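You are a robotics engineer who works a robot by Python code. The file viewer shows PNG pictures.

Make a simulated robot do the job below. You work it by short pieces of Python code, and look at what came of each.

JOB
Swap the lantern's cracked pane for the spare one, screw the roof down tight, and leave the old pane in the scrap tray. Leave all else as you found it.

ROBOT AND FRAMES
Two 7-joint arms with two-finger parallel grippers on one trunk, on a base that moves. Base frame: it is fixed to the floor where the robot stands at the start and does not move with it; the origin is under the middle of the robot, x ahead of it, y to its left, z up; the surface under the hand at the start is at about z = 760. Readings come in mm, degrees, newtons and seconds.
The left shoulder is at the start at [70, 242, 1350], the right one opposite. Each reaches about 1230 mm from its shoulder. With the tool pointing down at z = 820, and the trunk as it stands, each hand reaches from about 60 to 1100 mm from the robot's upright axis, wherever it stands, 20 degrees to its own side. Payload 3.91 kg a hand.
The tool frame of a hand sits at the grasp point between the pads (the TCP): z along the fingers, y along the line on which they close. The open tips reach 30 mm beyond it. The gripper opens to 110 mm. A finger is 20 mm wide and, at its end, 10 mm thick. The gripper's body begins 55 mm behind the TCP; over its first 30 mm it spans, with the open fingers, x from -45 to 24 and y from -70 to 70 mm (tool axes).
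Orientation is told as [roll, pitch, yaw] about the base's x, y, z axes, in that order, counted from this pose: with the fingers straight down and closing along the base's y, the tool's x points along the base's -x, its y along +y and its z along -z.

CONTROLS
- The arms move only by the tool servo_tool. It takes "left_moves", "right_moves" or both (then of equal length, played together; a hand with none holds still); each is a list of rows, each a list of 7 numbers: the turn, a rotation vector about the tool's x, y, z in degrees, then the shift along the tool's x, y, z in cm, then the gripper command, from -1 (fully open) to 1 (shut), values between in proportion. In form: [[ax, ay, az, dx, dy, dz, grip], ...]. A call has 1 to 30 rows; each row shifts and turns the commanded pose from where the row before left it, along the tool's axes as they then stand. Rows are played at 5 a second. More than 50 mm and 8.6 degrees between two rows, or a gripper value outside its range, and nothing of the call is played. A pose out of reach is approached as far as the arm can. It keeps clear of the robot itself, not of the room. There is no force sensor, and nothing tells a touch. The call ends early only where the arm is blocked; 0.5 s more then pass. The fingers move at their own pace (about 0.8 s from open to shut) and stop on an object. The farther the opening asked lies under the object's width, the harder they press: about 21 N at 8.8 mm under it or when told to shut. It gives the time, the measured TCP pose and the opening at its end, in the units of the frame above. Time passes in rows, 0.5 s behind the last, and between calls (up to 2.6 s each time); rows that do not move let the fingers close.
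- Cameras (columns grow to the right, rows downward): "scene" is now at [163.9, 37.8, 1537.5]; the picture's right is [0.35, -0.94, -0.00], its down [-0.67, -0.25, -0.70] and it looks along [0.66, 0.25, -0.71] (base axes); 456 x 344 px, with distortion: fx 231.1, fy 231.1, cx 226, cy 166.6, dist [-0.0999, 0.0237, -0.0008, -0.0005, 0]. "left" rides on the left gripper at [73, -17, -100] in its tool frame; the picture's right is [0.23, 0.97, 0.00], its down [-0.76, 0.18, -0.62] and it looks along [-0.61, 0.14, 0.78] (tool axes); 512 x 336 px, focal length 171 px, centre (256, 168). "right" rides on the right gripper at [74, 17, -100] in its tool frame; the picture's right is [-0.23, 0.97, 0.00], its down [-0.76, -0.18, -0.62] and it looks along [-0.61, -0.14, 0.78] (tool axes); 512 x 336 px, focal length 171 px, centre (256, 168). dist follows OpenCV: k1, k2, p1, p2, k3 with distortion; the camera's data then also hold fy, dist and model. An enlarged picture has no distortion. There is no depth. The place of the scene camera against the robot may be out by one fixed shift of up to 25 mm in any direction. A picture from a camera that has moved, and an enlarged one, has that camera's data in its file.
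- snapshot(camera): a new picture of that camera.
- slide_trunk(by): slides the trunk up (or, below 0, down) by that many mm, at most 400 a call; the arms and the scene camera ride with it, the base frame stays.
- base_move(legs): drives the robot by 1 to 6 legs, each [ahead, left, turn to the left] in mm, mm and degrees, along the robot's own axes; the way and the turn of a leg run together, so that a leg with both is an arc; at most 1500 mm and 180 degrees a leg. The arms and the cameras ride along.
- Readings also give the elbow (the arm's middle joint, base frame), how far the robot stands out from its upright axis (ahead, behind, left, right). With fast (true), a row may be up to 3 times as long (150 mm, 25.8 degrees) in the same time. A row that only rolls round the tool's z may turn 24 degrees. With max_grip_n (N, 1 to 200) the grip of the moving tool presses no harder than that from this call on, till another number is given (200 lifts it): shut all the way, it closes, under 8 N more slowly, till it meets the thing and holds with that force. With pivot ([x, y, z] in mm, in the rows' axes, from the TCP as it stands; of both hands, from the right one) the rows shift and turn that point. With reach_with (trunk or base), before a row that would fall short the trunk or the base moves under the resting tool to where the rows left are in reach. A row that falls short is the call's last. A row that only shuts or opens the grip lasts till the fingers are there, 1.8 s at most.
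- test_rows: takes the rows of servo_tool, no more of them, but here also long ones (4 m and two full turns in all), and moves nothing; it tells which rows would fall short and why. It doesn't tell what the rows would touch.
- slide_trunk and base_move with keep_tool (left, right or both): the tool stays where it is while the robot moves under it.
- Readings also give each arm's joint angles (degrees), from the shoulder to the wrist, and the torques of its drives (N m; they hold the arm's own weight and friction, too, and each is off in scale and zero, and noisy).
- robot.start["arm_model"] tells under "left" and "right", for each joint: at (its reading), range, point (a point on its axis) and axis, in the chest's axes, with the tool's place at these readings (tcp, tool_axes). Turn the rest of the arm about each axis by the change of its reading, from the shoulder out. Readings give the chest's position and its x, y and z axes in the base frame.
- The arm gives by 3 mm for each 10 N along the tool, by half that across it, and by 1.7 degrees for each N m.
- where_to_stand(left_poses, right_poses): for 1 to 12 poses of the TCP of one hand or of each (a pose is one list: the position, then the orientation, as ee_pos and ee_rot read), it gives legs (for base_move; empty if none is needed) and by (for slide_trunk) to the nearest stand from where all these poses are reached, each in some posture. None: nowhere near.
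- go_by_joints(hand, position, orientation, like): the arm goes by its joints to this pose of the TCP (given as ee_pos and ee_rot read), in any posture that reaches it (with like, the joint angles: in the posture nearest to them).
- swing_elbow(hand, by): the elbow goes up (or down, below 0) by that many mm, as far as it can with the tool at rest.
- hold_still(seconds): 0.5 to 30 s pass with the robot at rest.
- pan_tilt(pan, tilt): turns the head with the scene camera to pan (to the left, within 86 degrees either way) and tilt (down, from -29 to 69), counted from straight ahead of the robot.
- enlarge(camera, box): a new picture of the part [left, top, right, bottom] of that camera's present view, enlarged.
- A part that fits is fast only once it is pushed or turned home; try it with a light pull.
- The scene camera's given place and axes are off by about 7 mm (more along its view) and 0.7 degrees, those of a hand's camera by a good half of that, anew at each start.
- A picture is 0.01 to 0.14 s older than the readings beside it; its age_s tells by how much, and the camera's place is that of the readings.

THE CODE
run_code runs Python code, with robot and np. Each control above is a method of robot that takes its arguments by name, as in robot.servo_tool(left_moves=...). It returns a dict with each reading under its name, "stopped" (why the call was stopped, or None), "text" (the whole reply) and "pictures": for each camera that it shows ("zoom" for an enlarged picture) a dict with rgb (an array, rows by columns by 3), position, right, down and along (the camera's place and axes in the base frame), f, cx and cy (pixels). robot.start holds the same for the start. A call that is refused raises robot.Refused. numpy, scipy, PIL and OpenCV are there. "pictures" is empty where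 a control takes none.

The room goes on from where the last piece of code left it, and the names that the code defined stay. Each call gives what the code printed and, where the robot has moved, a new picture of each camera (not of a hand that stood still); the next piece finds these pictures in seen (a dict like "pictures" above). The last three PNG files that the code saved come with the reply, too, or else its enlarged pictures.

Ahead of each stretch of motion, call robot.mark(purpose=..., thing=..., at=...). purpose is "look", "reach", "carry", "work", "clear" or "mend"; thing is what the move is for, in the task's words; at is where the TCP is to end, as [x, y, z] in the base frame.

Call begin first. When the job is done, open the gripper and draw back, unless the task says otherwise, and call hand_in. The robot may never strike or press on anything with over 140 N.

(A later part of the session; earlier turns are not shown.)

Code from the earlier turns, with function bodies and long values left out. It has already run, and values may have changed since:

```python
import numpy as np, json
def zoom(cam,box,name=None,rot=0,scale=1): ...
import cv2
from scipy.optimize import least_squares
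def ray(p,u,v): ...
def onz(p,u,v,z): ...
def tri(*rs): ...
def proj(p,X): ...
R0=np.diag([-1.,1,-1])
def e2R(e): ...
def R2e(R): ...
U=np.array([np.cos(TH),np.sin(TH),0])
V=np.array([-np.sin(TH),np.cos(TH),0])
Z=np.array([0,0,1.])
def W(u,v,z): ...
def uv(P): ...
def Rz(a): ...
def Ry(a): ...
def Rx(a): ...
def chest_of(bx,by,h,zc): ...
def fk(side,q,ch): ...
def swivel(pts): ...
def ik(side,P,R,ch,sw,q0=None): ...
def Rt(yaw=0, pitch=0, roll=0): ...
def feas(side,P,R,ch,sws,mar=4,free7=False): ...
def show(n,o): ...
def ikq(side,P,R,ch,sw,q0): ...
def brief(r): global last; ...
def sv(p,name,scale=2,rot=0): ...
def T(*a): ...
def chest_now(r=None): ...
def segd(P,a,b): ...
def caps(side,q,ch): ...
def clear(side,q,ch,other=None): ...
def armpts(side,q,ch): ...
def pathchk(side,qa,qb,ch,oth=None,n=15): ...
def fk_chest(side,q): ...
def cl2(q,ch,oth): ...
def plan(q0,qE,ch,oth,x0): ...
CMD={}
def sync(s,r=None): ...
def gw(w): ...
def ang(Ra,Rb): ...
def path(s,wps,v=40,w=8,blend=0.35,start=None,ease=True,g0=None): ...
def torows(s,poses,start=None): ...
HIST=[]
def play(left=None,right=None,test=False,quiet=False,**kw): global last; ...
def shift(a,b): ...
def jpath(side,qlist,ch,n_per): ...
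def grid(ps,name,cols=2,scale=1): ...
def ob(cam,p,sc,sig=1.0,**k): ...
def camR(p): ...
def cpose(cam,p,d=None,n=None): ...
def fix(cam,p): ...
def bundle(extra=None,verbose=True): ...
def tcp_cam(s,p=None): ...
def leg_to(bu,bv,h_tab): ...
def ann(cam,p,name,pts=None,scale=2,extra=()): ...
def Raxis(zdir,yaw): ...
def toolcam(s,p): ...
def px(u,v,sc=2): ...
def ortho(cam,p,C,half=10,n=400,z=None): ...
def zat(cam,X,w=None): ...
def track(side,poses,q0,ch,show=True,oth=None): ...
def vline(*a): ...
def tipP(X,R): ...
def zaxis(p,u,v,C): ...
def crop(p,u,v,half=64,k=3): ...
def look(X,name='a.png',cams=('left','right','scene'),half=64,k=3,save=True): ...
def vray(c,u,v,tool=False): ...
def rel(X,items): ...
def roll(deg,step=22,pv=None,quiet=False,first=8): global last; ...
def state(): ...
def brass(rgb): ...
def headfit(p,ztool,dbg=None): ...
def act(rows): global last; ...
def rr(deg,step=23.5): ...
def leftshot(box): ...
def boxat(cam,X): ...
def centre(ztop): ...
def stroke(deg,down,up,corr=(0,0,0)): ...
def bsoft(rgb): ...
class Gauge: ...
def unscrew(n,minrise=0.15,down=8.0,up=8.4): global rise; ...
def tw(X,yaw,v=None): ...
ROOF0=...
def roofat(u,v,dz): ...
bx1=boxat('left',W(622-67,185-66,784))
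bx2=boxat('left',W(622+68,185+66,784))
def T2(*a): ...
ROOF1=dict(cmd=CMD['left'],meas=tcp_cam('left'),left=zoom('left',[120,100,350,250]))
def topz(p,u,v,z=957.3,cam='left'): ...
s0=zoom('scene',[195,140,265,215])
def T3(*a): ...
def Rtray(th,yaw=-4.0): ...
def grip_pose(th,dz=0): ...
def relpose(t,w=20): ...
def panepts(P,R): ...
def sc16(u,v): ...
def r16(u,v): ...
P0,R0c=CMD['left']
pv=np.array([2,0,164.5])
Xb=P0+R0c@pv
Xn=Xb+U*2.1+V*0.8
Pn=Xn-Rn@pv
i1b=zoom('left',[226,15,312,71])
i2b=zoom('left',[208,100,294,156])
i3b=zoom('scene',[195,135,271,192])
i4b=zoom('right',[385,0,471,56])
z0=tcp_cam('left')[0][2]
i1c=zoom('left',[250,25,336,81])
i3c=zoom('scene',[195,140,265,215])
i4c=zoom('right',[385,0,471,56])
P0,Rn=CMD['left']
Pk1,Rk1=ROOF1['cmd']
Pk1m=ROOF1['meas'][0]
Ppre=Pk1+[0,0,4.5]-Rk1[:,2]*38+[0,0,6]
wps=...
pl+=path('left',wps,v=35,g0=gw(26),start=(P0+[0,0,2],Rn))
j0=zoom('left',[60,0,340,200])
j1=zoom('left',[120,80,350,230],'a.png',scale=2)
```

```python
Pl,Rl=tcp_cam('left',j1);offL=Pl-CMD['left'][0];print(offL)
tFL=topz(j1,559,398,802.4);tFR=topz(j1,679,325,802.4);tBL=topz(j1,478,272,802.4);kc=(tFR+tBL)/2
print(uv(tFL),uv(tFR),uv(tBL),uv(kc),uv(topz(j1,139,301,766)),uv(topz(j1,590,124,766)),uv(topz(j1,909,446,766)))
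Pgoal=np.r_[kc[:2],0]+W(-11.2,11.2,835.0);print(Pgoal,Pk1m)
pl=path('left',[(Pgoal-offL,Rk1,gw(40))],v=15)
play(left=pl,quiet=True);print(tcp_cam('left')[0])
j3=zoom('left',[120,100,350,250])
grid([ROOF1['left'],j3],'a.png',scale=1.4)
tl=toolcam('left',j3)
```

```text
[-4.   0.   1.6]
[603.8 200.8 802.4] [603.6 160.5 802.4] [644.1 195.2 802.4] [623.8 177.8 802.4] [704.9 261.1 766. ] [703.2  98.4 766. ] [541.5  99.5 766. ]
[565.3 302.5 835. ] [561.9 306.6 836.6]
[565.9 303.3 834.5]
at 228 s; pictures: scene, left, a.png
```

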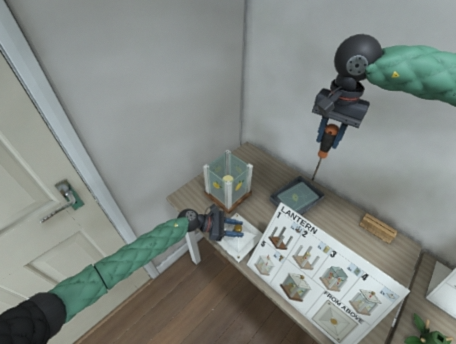

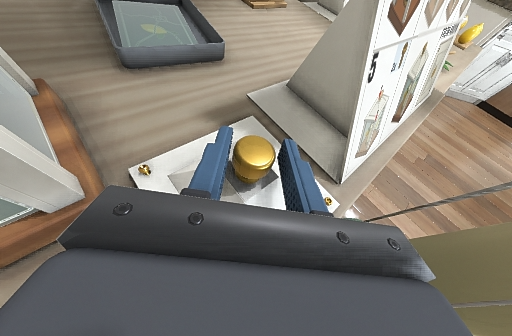

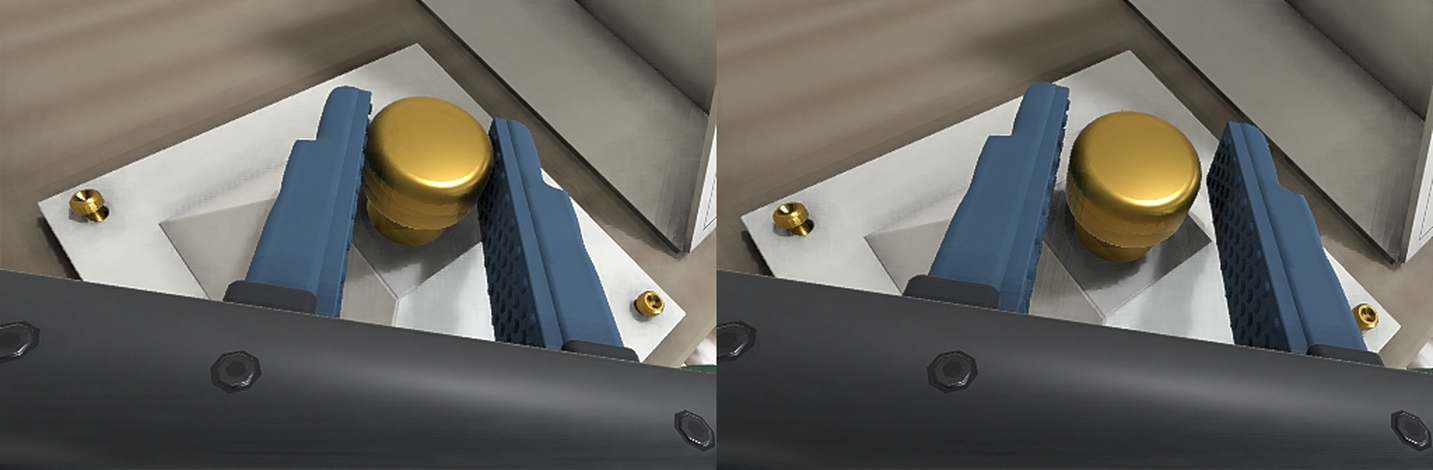

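```python
def p14(u,v,x0=0): return (u-x0+.5)/1.4,(v+.5)/1.4
def roofpts(p,pts,x0):
    q=toolcam('left',p);Rk=Rk1;up=Rk.T@Z;out=[]
    for (u,v),h in pts:
        o,d=ray(q,*p14(u,v,x0));out.append(o+d*((h-o@up)/(d@up)))
    return np.array(out)
A=roofpts(ROOF1['left'],[((38,203),-69.5),((417,43),-69.5),((685,314),-69.5),((397,300),-33)],0)
Bq=roofpts(j3,[((741,217),-68.5),((1130,50),-68.5),((1402,326),-68.5),((1104,318),-32)],717)
dd=(Bq-A).mean(0);print(Bq-A,dd)
P0,Rk=CMD['left'];Pn=P0+Rk@dd*[1,1,0]*0.85
play(left=[(Pn,Rk,gw(38)),(Pn,Rk,gw(36)),(Pn,Rk,1.0)],quiet=True);print(last['left_width'])
j4=zoom('left',[120,100,350,250])
robot.mark(purpose="carry",thing="lantern roof",at=list(map(float,ROOF0['meas'][0])))
play(left=[(Pn+[0,0,z],Rk,1.0) for z in (1,2.5,4.5,7,10,13,15)])
j5=zoom('left',[120,100,350,250]);grid([j4,j5],'a.png',scale=1.4)
grid([zoom('left',bx1),zoom('left',bx2)],'b.png',scale=1.4)
```

```text
[[-1.2 -1.1 -6.1]
 [-1.2 -1.5 -6.3]
 [-0.9 -1.8 -5.4]
 [-1.  -2.2 -5.7]] [-1.1 -1.7 -5.9]
30.9
t 230.8 stopped None
left [563.1, 306.0, 847.8] [-0.2, 70.0, 145.6] w 30.9 uv [611.1 192.9 847.8] q [25.8, 26.2, -59.4, 86.0, -72.3, 44.3, -84.7] elbow uv [  -9.  291. 1038.]
right [749.0, 166.2, 1301.5] [0.1, -0.1, 19.5] w 31.6 uv [ 767.    20.2 1301.5] q [89.8, 66.5, -87.3, 127.1, -89.2, 91.9, -79.1] elbow uv [ 889. -467. 1480.]
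base [175.6, -203.8, 59.9] chest [183.3, -196.2, 1478.4] [709.0, 270.0, 549.0, 809.0]
left meas-cmd [-2.8 -0.4 -0.6] [ 0.1 -0.  -0.2]
at 231 s; pictures: scene, left, a.png, b.png
```

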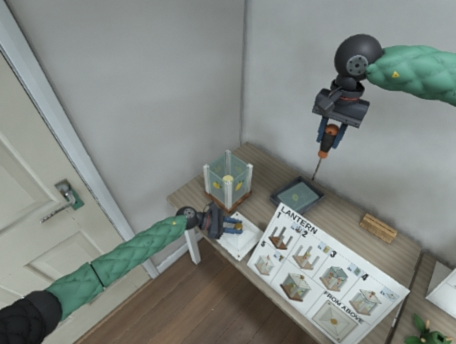

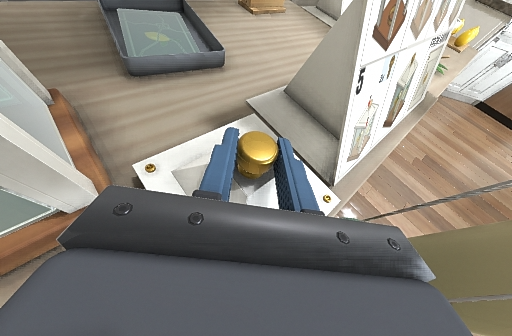

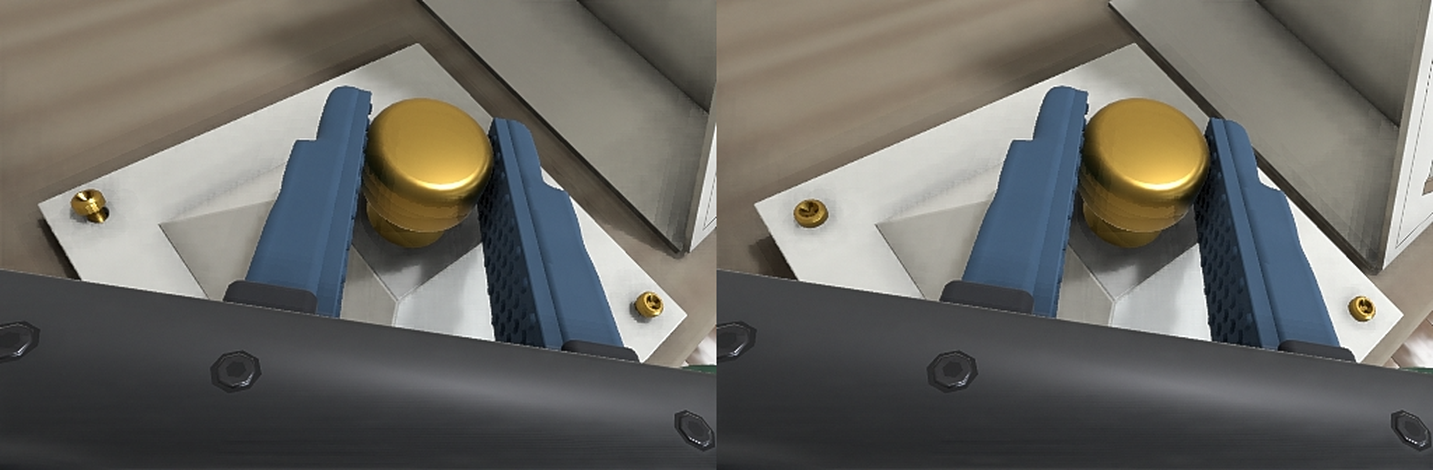

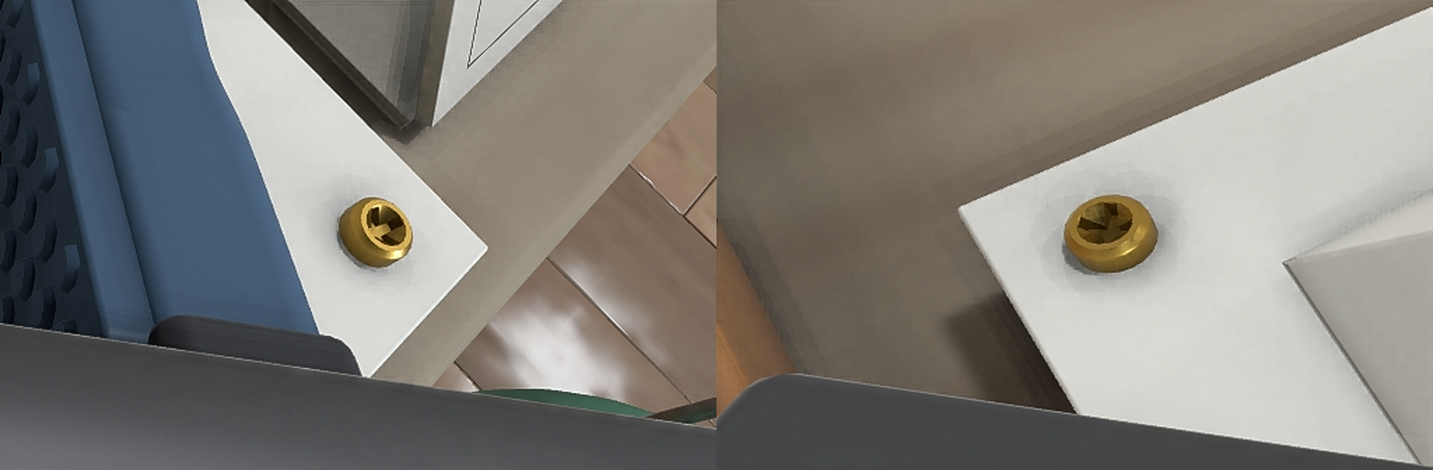

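```python
BXS=[192,146,268,203];BXR1=[350,0,435.3,56];BXR2=[335,55,420.3,111]
REF=dict(s=zoom('scene',BXS),r1=zoom('right',BXR1),r2=zoom('right',BXR2),r3=zoom('right',[420,40,505.3,96]))
sv(REF['s'],'a.png');grid([REF['r1'],REF['r3']],'b.png',cols=1,scale=2)
P0,Rk=CMD['left'];Pl,Rl=tcp_cam('left');offL=Pl-P0;print(offL)
base=ROOF0['meas'][0]-offL
pl=path('left',[(roofat(618,184,-130),None,None),(roofat(612,190,20),None,None),(roofat(680,280,52),None,None),(roofat(755.4,366.9,36),None,None),(roofat(755.4,366.9,14),None,None,12)],v=30)
play(left=pl,test=True)
play(left=pl)
print(tcp_cam('left')[0]-ROOF0['meas'][0],R2e(tcp_cam('left')[1]),R2e(ROOF0['meas'][1]))
CUR=dict(s=zoom('scene',BXS),r1=zoom('right',BXR1),r2=zoom('right',BXR2),r3=zoom('right',[420,40,505.3,96]))
sv(CUR['s'],'c.png')
```

```text
[-3.4 -0.6  2.6]
TEST 19 every row is in reach
t 235.0 stopped None
left [658.2, 513.8, 1039.3] [-0.3, 70.1, 145.8] w 30.9 uv [ 744.1  378.8 1039.3] q [45.7, 21.1, -54.3, 72.5, -67.2, 58.3, -77.1] elbow uv [ 122.  378. 1133.]
right [749.1, 166.1, 1301.4] [0.1, -0.1, 19.5] w 31.6 uv [ 767.    20.1 1301.4] q [89.8, 66.6, -87.3, 127.4, -89.2, 91.9, -78.9] elbow uv [ 887. -472. 1481.]
base [175.6, -203.8, 59.9] chest [186.6, -193.9, 1478.0] [939.0, 270.0, 507.0, 810.0]
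left meas-cmd [-3.6  0.  -0.9] [ 0.  -0.1  0.1]
[-1.   0.  13.2] [  0.1  70.1 145.9] [  0.6  70.1 146.4]
at 235 s; pictures: scene, left, a.png, b.png, c.png
```

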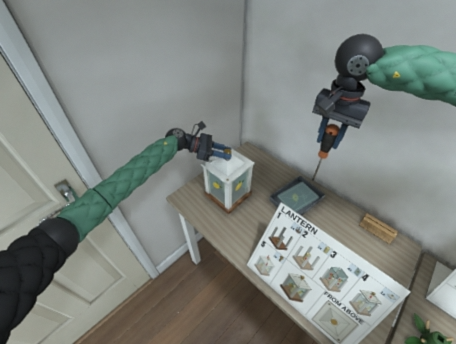

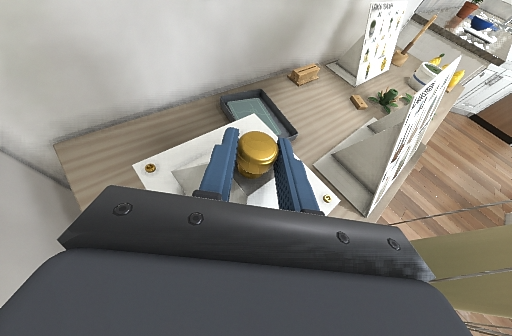

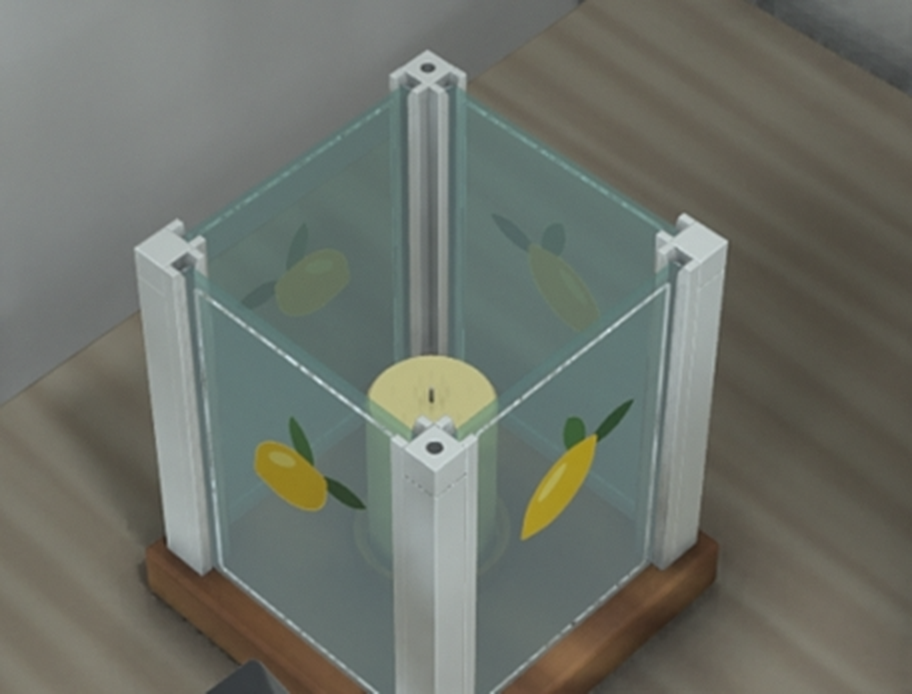

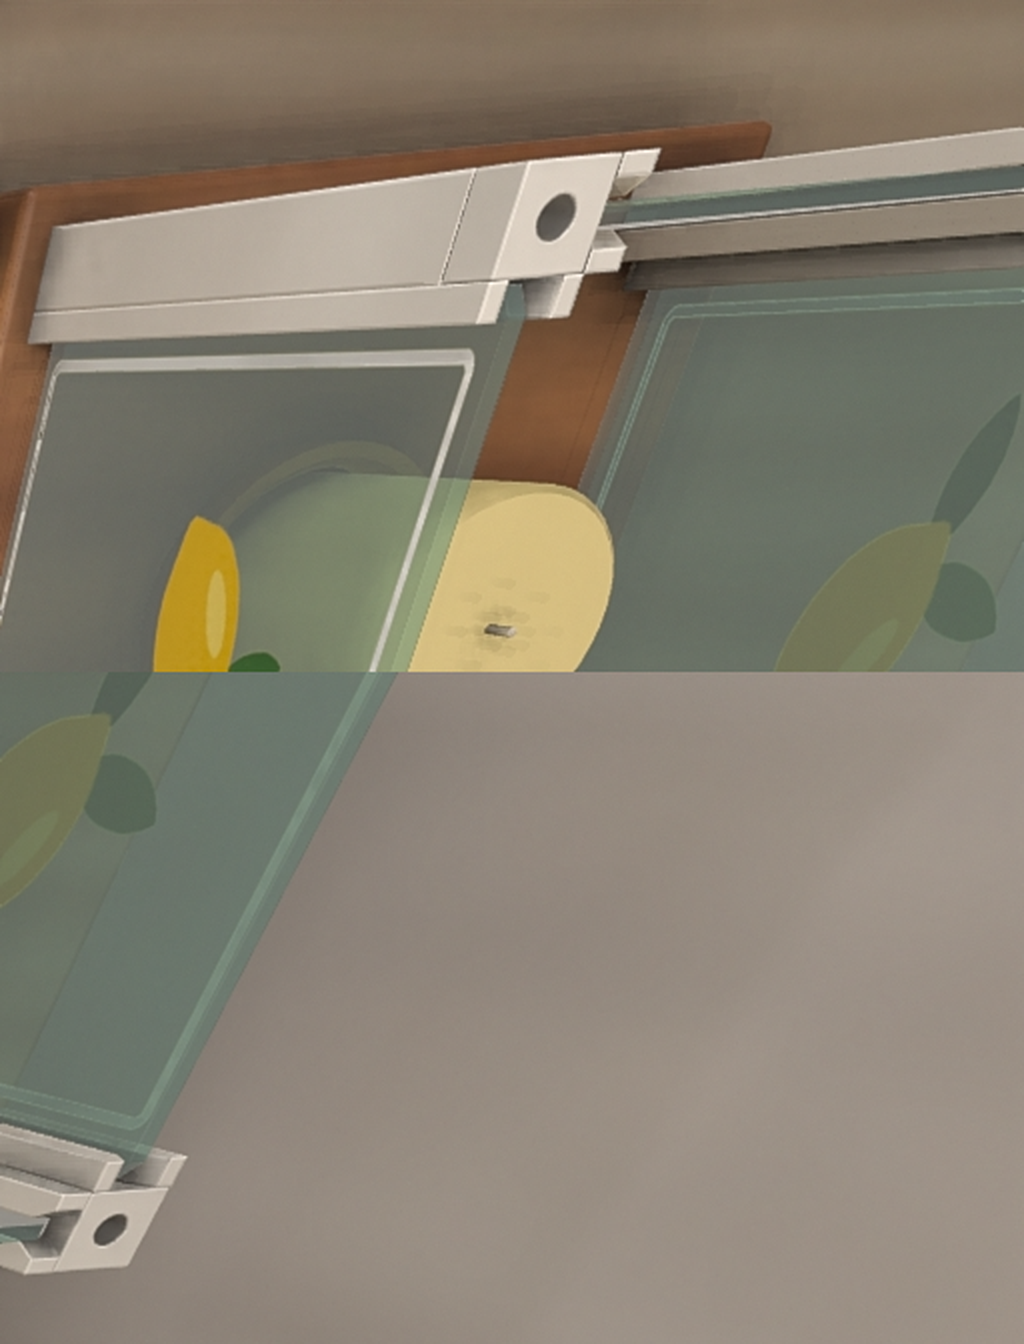

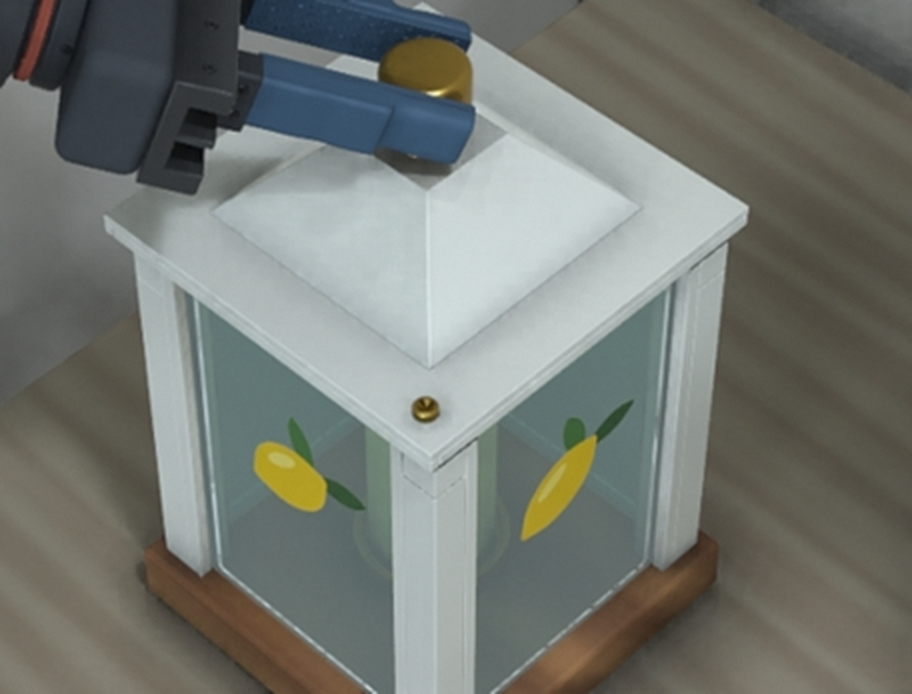

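```python
grid([CUR['r1'],CUR['r3']],'a.png',cols=1,scale=2)
grid([REF['r2'],CUR['r2']],'b.png',cols=1,scale=2)
```

```text
at 235 s; pictures: a.png, b.png
```

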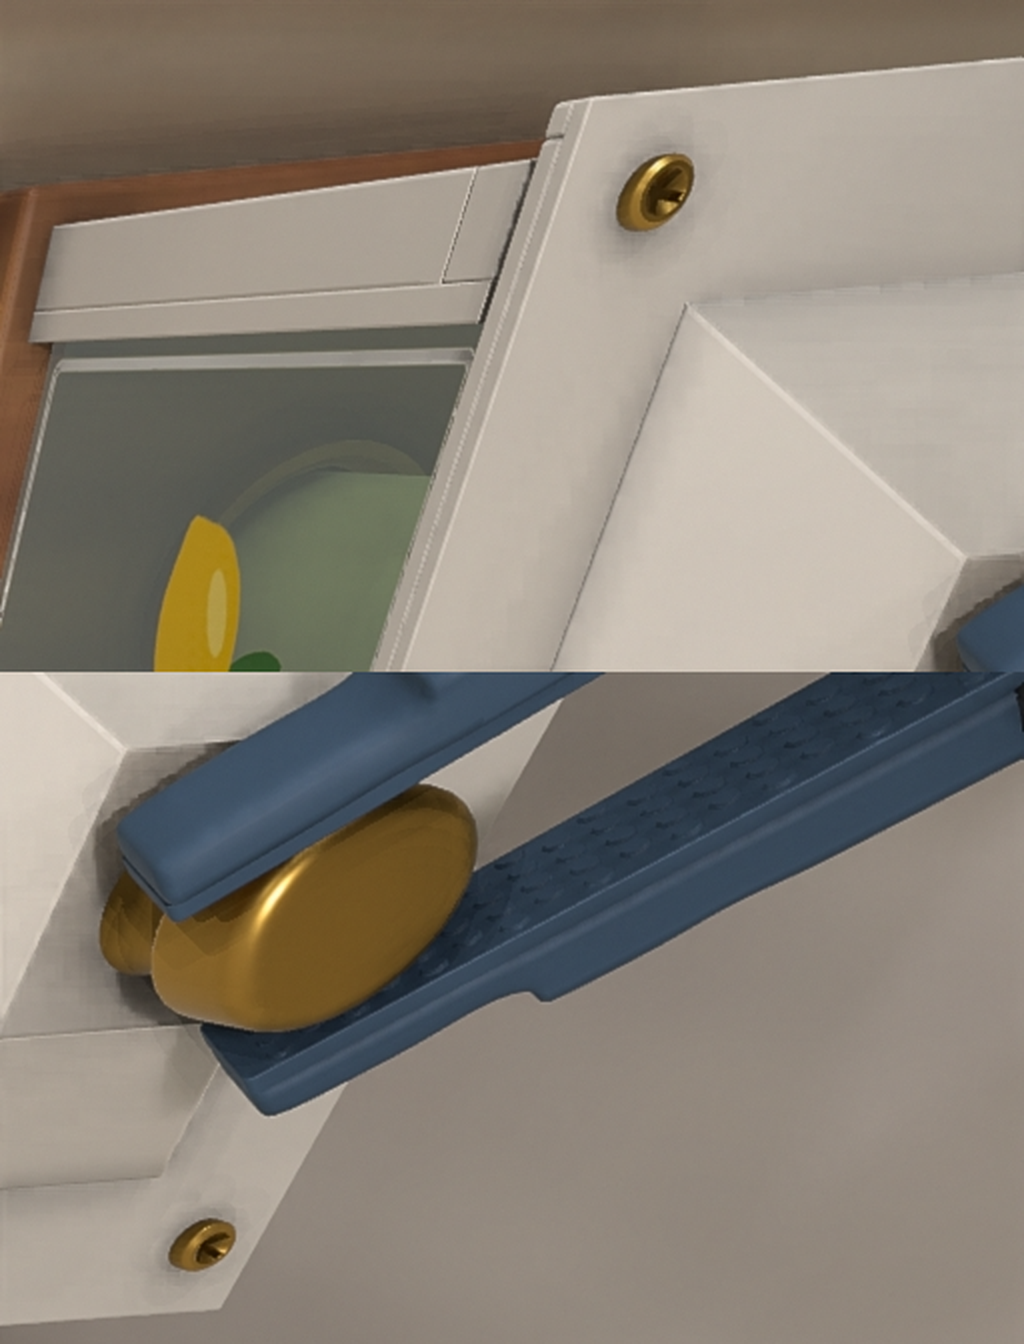

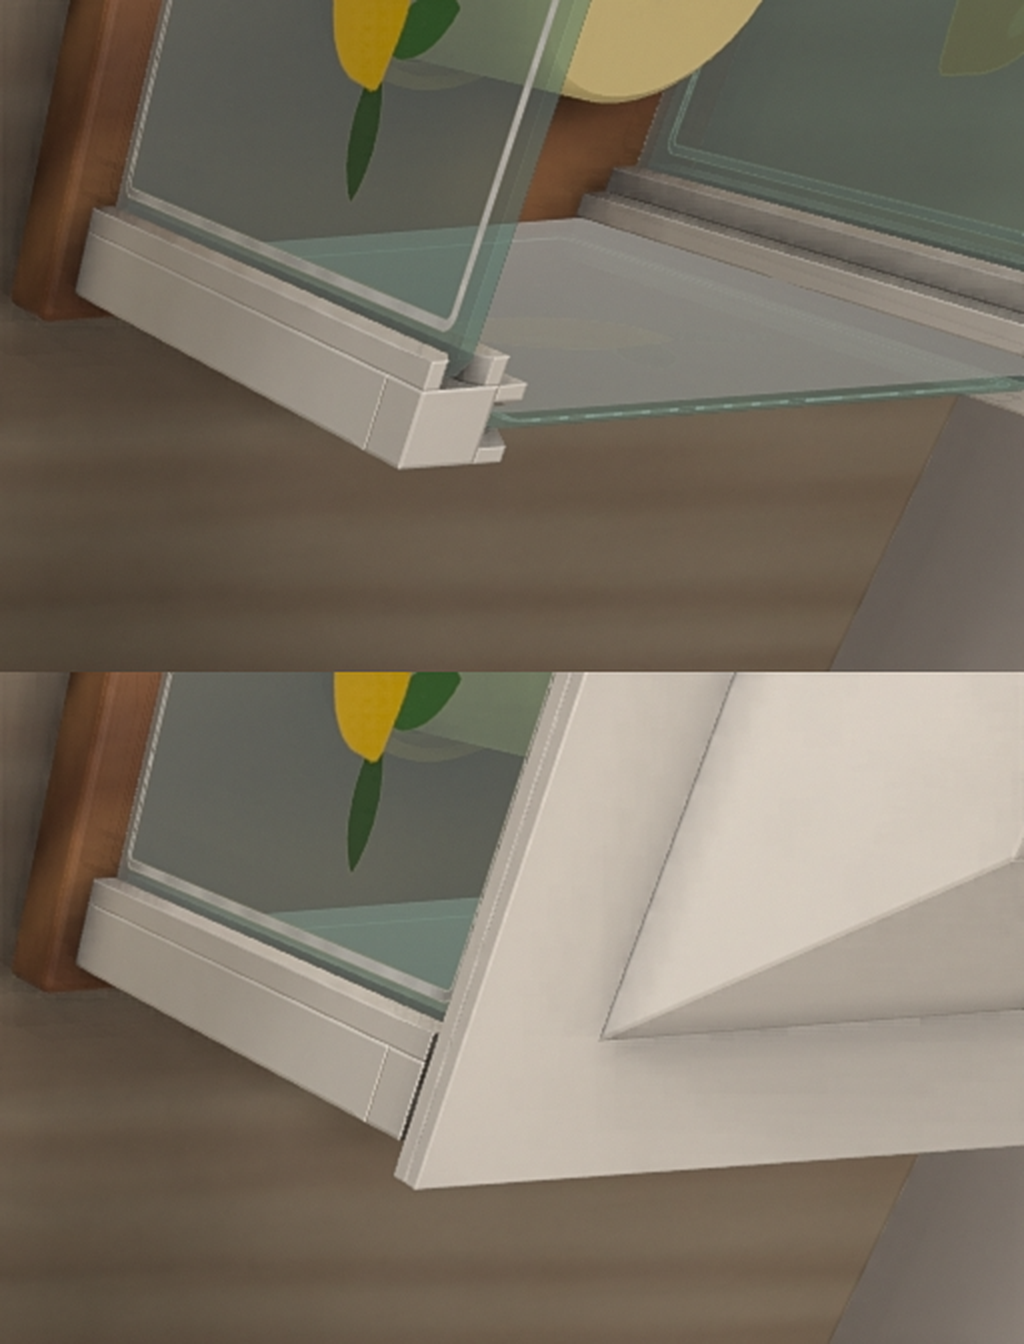

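```python
FS=fix('scene',REF['s']);FR1=fix('right',REF['r1']);FR2=fix('right',REF['r2']);FR3=fix('right',REF['r3'])
def reg(a,b,sl):
    return np.array(shift(np.ascontiguousarray(a['rgb'][sl]),np.ascontiguousarray(b['rgb'][sl]))[0])*2
def fitsq(obs,x0,free):
    def pts(x,loc):
        R=Rz(x[3])@Rx(x[4])@Ry(x[5]);return x[:3]+R@np.array(loc)
    def f(y):
        x=np.array(x0,float);x[free]=y[:len(free)];k=y[len(free):]
        res=[proj(p,pts(x,np.array(loc)*[1+k[0]/80,1+k[0]/80,1]))*2-.5-np.array(uvv) for p,loc,uvv in obs]
        return np.r_[np.concatenate(res),k*2]
    s=least_squares(f,np.r_[np.array(x0,float)[free],0]);x=np.array(x0,float);x[free]=s.x[:len(free)];return x,s.fun,s.x[-1]
H=67.1;O=74.5
body=[(FS,(-H,-H,0),(434,447)),(FS,(H,H,0),(428,68)),(FS,(-O,O,0),(135,249)),(FS,(O,-O,0),(727,243)),(FS,(-O,-O,0),(434,470)),(FS,(O,O,0),(428,51)),
 (FR1,(-H,-H,0),(556,217)),(FR1,(-O,-O,0),(528,161)),(FR3,(H,H,0),(110,558)),(FR3,(O,O,0),(130,594)),(FR2,(O,-O,0),(400,469))]
xb,res,k=fitsq(body,[*W(756,368,957.3),10.6,0,0],[0,1,2,3,4,5])
with np.printoptions(precision=2):
    print('body',uv(xb[:3]),xb[3:],k);print(res)
    ds=reg(REF['s'],CUR['s'],np.s_[190:300,60:380]);dr=reg(REF['r1'],CUR['r1'],np.s_[70:330,0:200]);print(ds,dr)
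    Q=80.3;PY=53.4
    roof=[(FS,(-Q,Q,0),(104,215)-ds),(FS,(Q,-Q,0),(748,208)-ds),(FS,(-Q,-Q,0),(430,458)-ds),(FS,(-PY,-PY,0),(430,366)-ds),(FS,(-PY,PY,0),(214,212)-ds),(FS,(PY,-PY,0),(639,207)-ds),
     (FR1,(-Q,-Q,0),(591,98)-dr),(FR1,(-PY,-PY,0),(688,304)-dr),(FR3,(Q,Q,0),(221,637)-dr),(FR2,(Q,-Q,0),(415,518)-dr),(FR2,(PY,-PY,0),(602,367)-dr),(FR3,(PY,PY,0),(163,504)-dr)]
    xr,res,k=fitsq(roof,[*W(756,368,976),10.6,0,0],[0,1,2,3,4,5])
    print('roof',uv(xr[:3]),xr[3:],k);print(res)
    print('diff',uv(xr[:3]-xb[:3]),xr[3:]-xb[3:])
    Rr_=Rz(xr[3])@Rx(xr[4])@Ry(xr[5])
    for nm,(p,a) in dict(near=(FR1,(668,189)),far=(FR3,(212,574))).items():
        X=onz(p,*px(*(np.array(a)-dr)),xr[2]+3.7);print(nm,Rr_.T@(X-xr[:3]))
    X=onz(FS,*px(*(np.array((426,405))-ds)),xr[2]+3.7);print('near/scene',Rr_.T@(X-xr[:3]))
```

```text
body [756.83 367.74 955.69] [10.54  0.08  0.2 ] 0.10899429124883275
[ 1.55  2.63  0.57  1.6   1.55  1.03  0.21  0.46  2.    3.82  0.24  0.43  1.53  0.95  2.38  0.53  2.05 -0.04 -0.47  0.29 -0.9   0.54  0.22]
[-0.47  0.47] [ 0.61 -0.96]
roof [755.96 368.8  973.41] [10.59  0.16  0.34] -0.06966032891816726
[ 1.44 -0.08  0.85  0.58  1.68 -0.45  0.09  4.46 -0.77  1.86  2.1   2.64  1.21 -1.45  1.8   4.06  2.88  1.92 -1.39  1.55  2.13 -1.66 -2.48 -2.42
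 -0.14]
diff [-0.87  1.06 17.72] [0.05 0.07 0.14]
near [-68.41 -65.92   3.47]
far [66.3  66.97  3.92]
near/scene [-67.48 -65.23   3.47]
at 235 s; pictures: none, as the robot has not moved
```

```python
P0,Rk=CMD['left'];pv=np.array([0,0,15.])
Rn=Rz(0.15)@Rk;Pn=P0+Rk@pv+W(1.35,-1.5,0)-Rn@pv
play(left=[(Pn-[0,0,z],Rn,1.0) for z in (1.5,3.2,4.5)],quiet=True)
def shots(): return dict(s=zoom('scene',BXS),r1=zoom('right',BXR1),r2=zoom('right',BXR2),r3=zoom('right',[420,40,505.3,96]))
def tm(a,b,uv2,half=9,sr=28):
    u,v=int(round(uv2[0]/2)),int(round(uv2[1]/2));A=a['rgb'].astype(np.float32);B=b['rgb'].astype(np.float32)
    Tm=A[max(v-half,0):v+half+1,max(u-half,0):u+half+1];y0=max(v-half-sr,0);x0=max(u-half-sr,0)
    r=cv2.matchTemplate(B[y0:v+half+sr+1,x0:u+half+sr+1],Tm,cv2.TM_CCOEFF_NORMED);y,x=np.unravel_index(np.argmax(r),r.shape)
    def sub(w): return 0.5*(w[0]-w[2])/(w[0]-2*w[1]+w[2]) if len(w)==3 else 0
    return np.array(uv2,float)+2*np.array([x0+x+sub(r[y,x-1:x+2])-max(u-half,0),y0+y+sub(r[y-1:y+2,x])-max(v-half,0)])
RP=[('s',(-Q,Q,0),(104,215)),('s',(Q,-Q,0),(748,208)),('s',(-Q,-Q,0),(430,458)),('s',(-PY,-PY,0),(430,366)),('s',(-PY,PY,0),(214,212)),('s',(PY,-PY,0),(639,207)),
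    ('r1',(-Q,-Q,0),(591,98)),('r1',(-PY,-PY,0),(688,304)),('r3',(Q,Q,0),(221,637)),('r2',(Q,-Q,0),(415,518)),('r2',(PY,-PY,0),(602,367)),('r3',(PY,PY,0),(163,504))]
FF=dict(s=FS,r1=FR1,r2=FR2,r3=FR3)
def roofpose(N):
    ds=reg(REF['s'],N['s'],np.s_[190:300,60:380]);dr=reg(REF['r1'],N['r1'],np.s_[70:330,0:200])
    ob_=[(FF[k],loc,tm(CUR[k],N[k],a)-(ds if k=='s' else dr)) for k,loc,a in RP]
    x,res,k=fitsq(ob_,xr,[0,1,2,3,4,5])
    with np.printoptions(precision=2):
        print('shift',ds,dr,'diff',uv(x[:3]-xb[:3]),x[3:]-xb[3:],'rms',np.sqrt((res**2).mean()))
        R=Rz(x[3])@Rx(x[4])@Ry(x[5]);Rb=Rz(xb[3])
        for nm,k,a,sg in (('near','r1',(668,189),-1),('near','s',(426,405),-1),('far','r3',(212,574),1)):
            X=onz(FF[k],*px(*(tm(CUR[k],N[k],a)-(ds if k=='s' else dr))),x[2]+3.7);print(nm,k,'from hole',(Rb.T@(X-xb[:3]))[:2]-sg*H)
    return x
N1=shots();x1=roofpose(N1);sv(N1['s'],'a.png')
```

```text
shift [0.56 0.26] [-0.08  0.13] diff [ 1.66  0.8  12.19] [0.03 0.09 0.14] rms 1.9946353619540962
near r1 from hole [0.23 1.82]
near s from hole [1.43 2.56]
far r3 from hole [0.9  0.92]
at 236 s; pictures: scene, left, a.png
```

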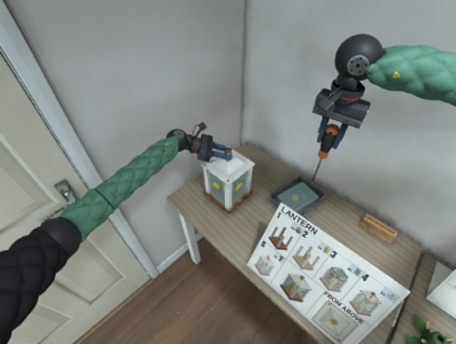

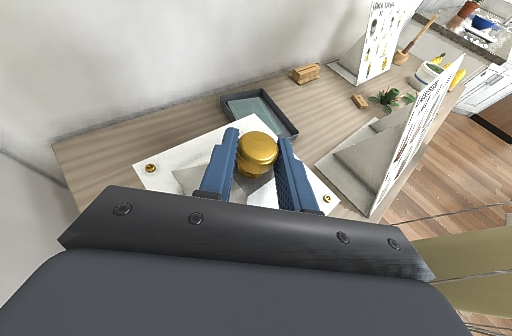

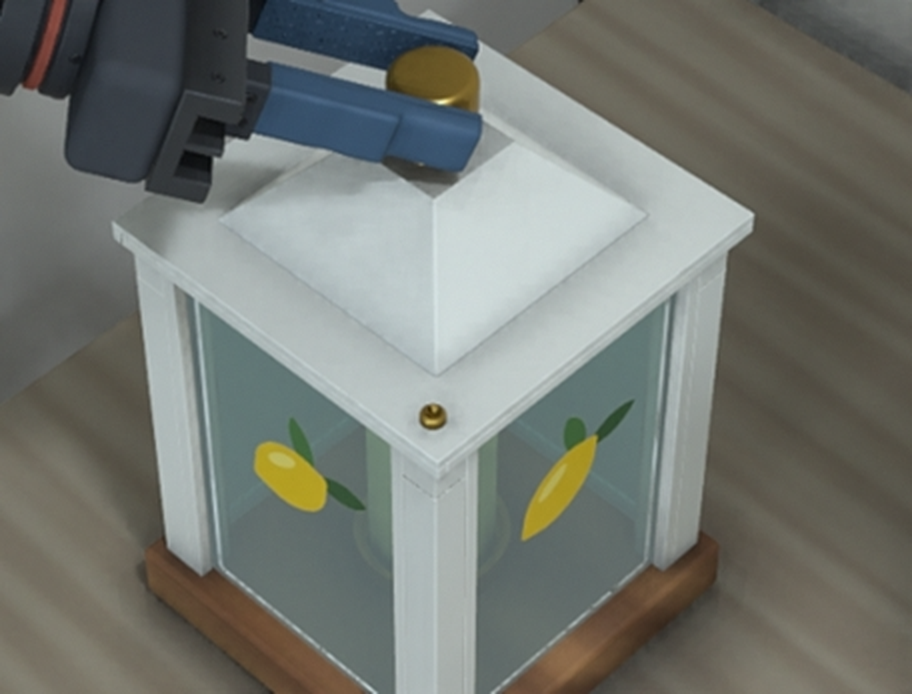

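```python
print(tcp_cam('left')[0]-ROOF0['meas'][0],np.array(last['left_ee_pos']))
P0,Rk=CMD['left']
Rn=Rz(0.2)@Rk;Pn=P0+Rk@pv+W(-0.8,-1.6,0.3)-Rn@pv
play(left=[(Pn,Rn,1.0),(Pn,Rn,1.0)],quiet=True)
print(tcp_cam('left')[0]-ROOF0['meas'][0],np.array(last['left_ee_pos']))
N2=shots();x2=roofpose(N2)
L2=[zoom('left',bx1),zoom('left',bx2)];grid(L2,'a.png',scale=1.4)
```

```text
[ 1.1 -0.6  7.9] [ 659.8  513.3 1035.2]
[-0.  -2.1  9.1] [ 659.9  509.9 1035.2]
shift [-0.01  0.47] [0.06 0.11] diff [ 0.92 -0.37 13.95] [ 0.17 -1.02  1.79] rms 9.519465887071961
near r1 from hole [ 0.21 -1.64]
near s from hole [ 0.76 -0.94]
far r3 from hole [-0.82 -1.96]
at 237 s; pictures: scene, a.png
```

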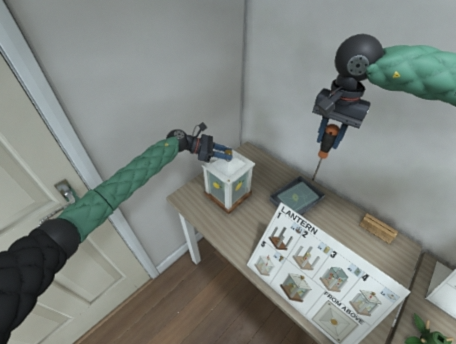

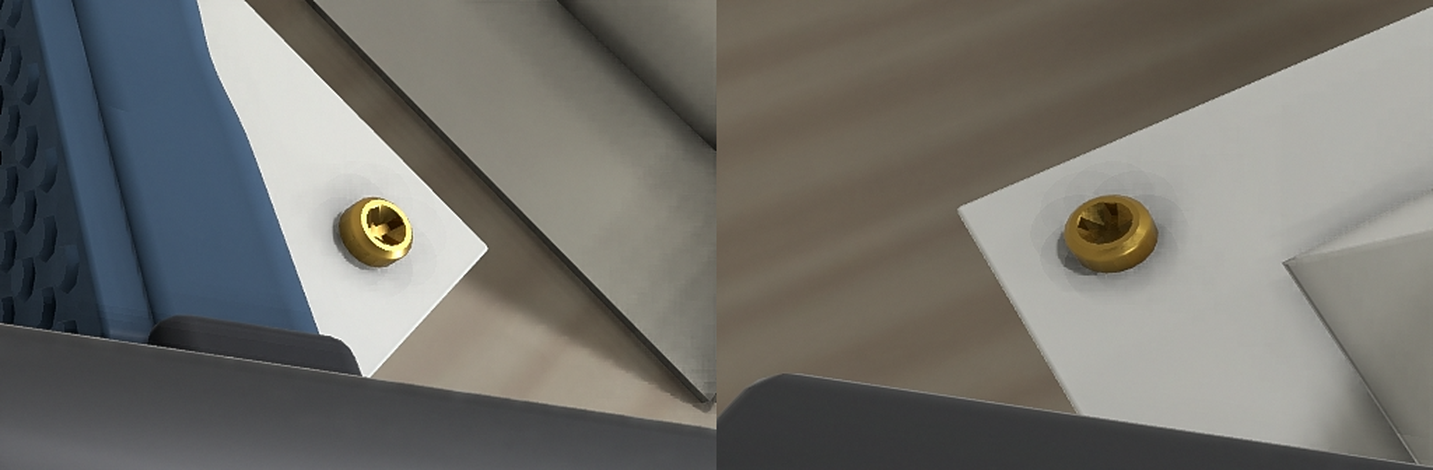

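```python
def roofpose(N,xg):
    ds=reg(REF['s'],N['s'],np.s_[190:300,60:380]);dr=reg(REF['r1'],N['r1'],np.s_[70:330,0:200])
    def tm2(k,loc,a):
        def P(x): return proj(FF[k],x[:3]+Rz(x[3])@Rx(x[4])@Ry(x[5])@np.array(loc))*2
        g=np.round((P(xg)-P(xr))/2).astype(int)
        Bs=dict(rgb=np.roll(N[k]['rgb'],(-g[1],-g[0]),(0,1)))
        return tm(CUR[k],Bs,a,half=9,sr=7)+2*g-(ds if k=='s' else dr)
    ob_=[(FF[k],loc,tm2(k,loc,a)) for k,loc,a in RP]
    x,res,k=fitsq(ob_,xr,[0,1,2,3])
    with np.printoptions(precision=2):
        print('diff',uv(x[:3]-xb[:3]),x[3:]-xb[3:],'rms',np.sqrt((res**2).mean()))
        Rb=Rz(xb[3])
        for nm,k,a,sg in (('near','r1',(668,189),-1),('near','s',(426,405),-1),('far','r3',(212,574),1)):
            X=onz(FF[k],*px(*tm2(k,(sg*H,sg*H,3.7),a)),x[2]+3.7);print(nm,k,'from hole',(Rb.T@(X-xb[:3]))[:2]-sg*H)
    return x
x1=roofpose(N1,x1);x2=roofpose(N2,x1+np.r_[W(-.8,-1.6,0),0,0,0])
sv(N2['s'],'a.png')
```

```text
diff [ 1.66  0.81 12.18] [0.03 0.07 0.14] rms 1.9952590755385768
near r1 from hole [0.23 1.82]
near s from hole [1.43 2.57]
far r3 from hole [0.9  0.93]
diff [ 0.78 -1.81 13.23] [0.54 0.07 0.14] rms 2.0780241392170478
near r1 from hole [ 0.21 -1.17]
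near s from hole [ 1.21 -0.5 ]
far r3 from hole [-0.6  -1.27]
at 237 s; pictures: a.png
```

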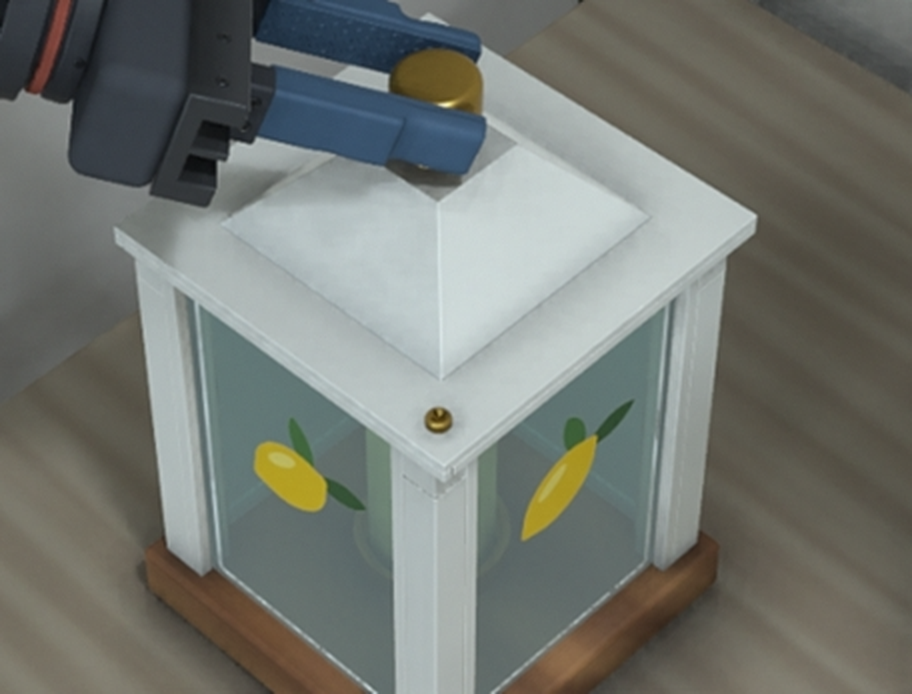

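```python
P0,Rk=CMD['left']
Rn=Rz(-0.15)@Rk;Pn=P0+Rk@pv+W(0,0.8,0)-Rn@pv
robot.mark(purpose="work",thing="lantern roof, onto the posts",at=list(map(float,ROOF0['meas'][0])))
play(left=[(Pn-[0,0,z],Rn,1.0) for z in (0.3,1.2,2.4,3.6)],quiet=True)
print(tcp_cam('left')[0]-ROOF0['meas'][0],np.array(last['left_ee_pos']),last['left_joint torques'])
N3=shots();x3=roofpose(N3,x2+np.r_[W(0,.8,-3.6),0,0,0])
L3=[zoom('left',bx1),zoom('left',bx2)];grid(L2+L3,'a.png',scale=1.2)
```

```text
[-0.4 -1.4  4.3] [ 659.2  512.2 1032.4] [59.72, 1.36, 18.09, 17.62, 1.93, -0.8, -0.16]
diff [ 0.34 -0.72 10.06] [0.47 0.07 0.14] rms 2.0564803415516084
near r1 from hole [-0.42 -0.13]
near s from hole [0.81 0.78]
far r3 from hole [-0.83 -0.19]
at 238 s; pictures: scene, left, a.png
```

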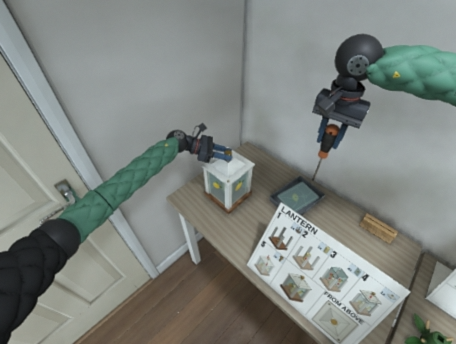

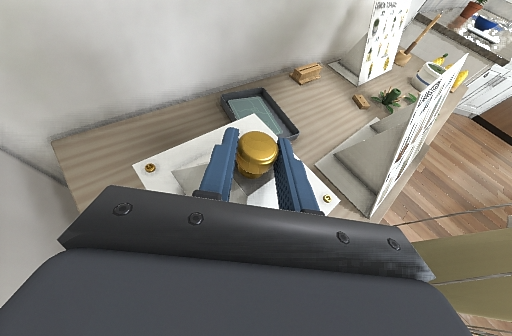

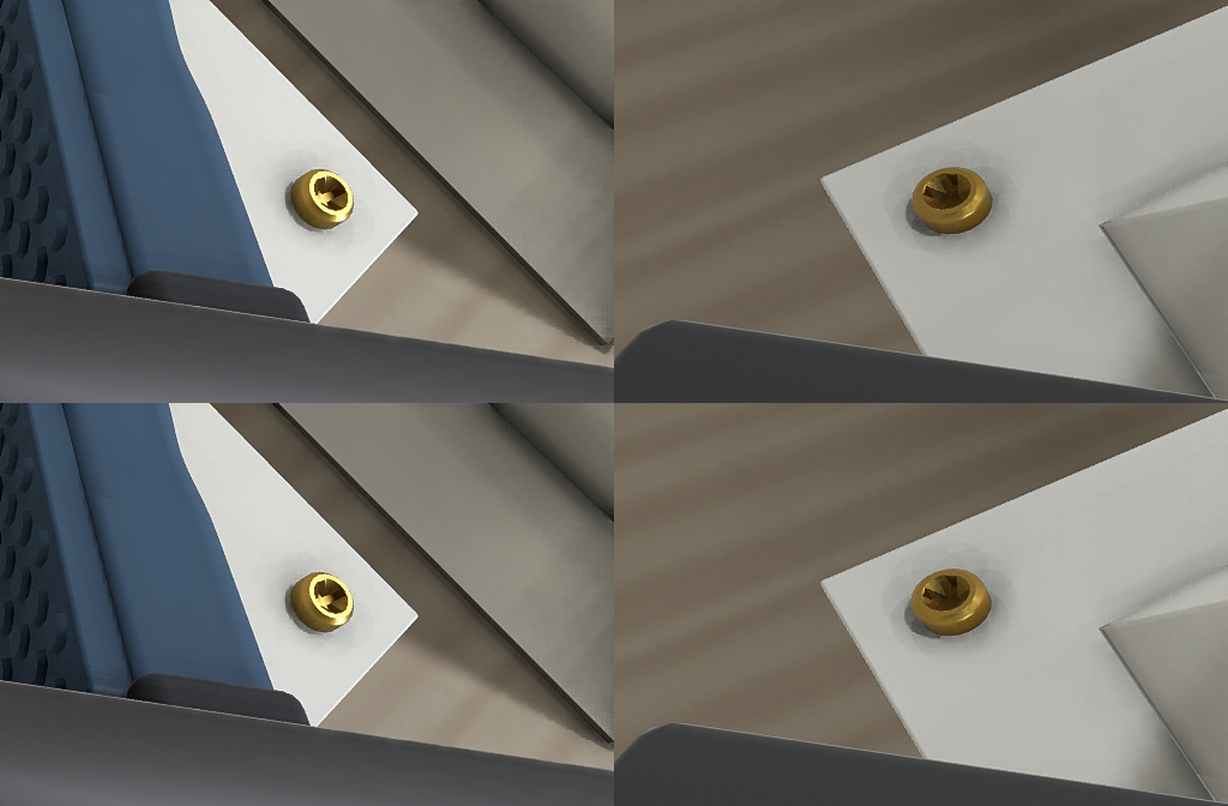

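```python
P0,Rk=CMD['left']
Rn=Rz(-0.3)@Rk;Pn=P0+Rk@pv+W(-0.1,0.4,0)-Rn@pv
play(left=[(Pn-[0,0,z],Rn,1.0) for z in (1,2.2,3.5,4.8,5.9)],quiet=True)
print(tcp_cam('left')[0]-ROOF0['meas'][0],np.array(last['left_ee_pos']),last['left_joint torques'])
N4=shots();x4=roofpose(N4,x3+np.r_[W(0,.4,-5.3),0,0,0])
L4=[zoom('left',bx1),zoom('left',bx2)];grid([ROOF0['s1'],ROOF0['s2']]+L4,'a.png',scale=1.2)
grid([ROOF0['scene'],zoom('scene',[190,140,276,215])],'b.png',scale=1.5)
```

```text
[ 0.8 -0.2 -0.3] [ 659.6  511.4 1026.4] [58.75, 4.07, 16.71, 17.56, 1.73, -0.86, -0.15]
diff [ 0.32 -0.42  4.64] [-0.01  0.07  0.14] rms 1.967281543754202
near r1 from hole [-0.18  1.65]
near s from hole [1.91 2.11]
far r3 from hole [0.5  2.02]
at 239 s; pictures: scene, left, a.png, b.png
```

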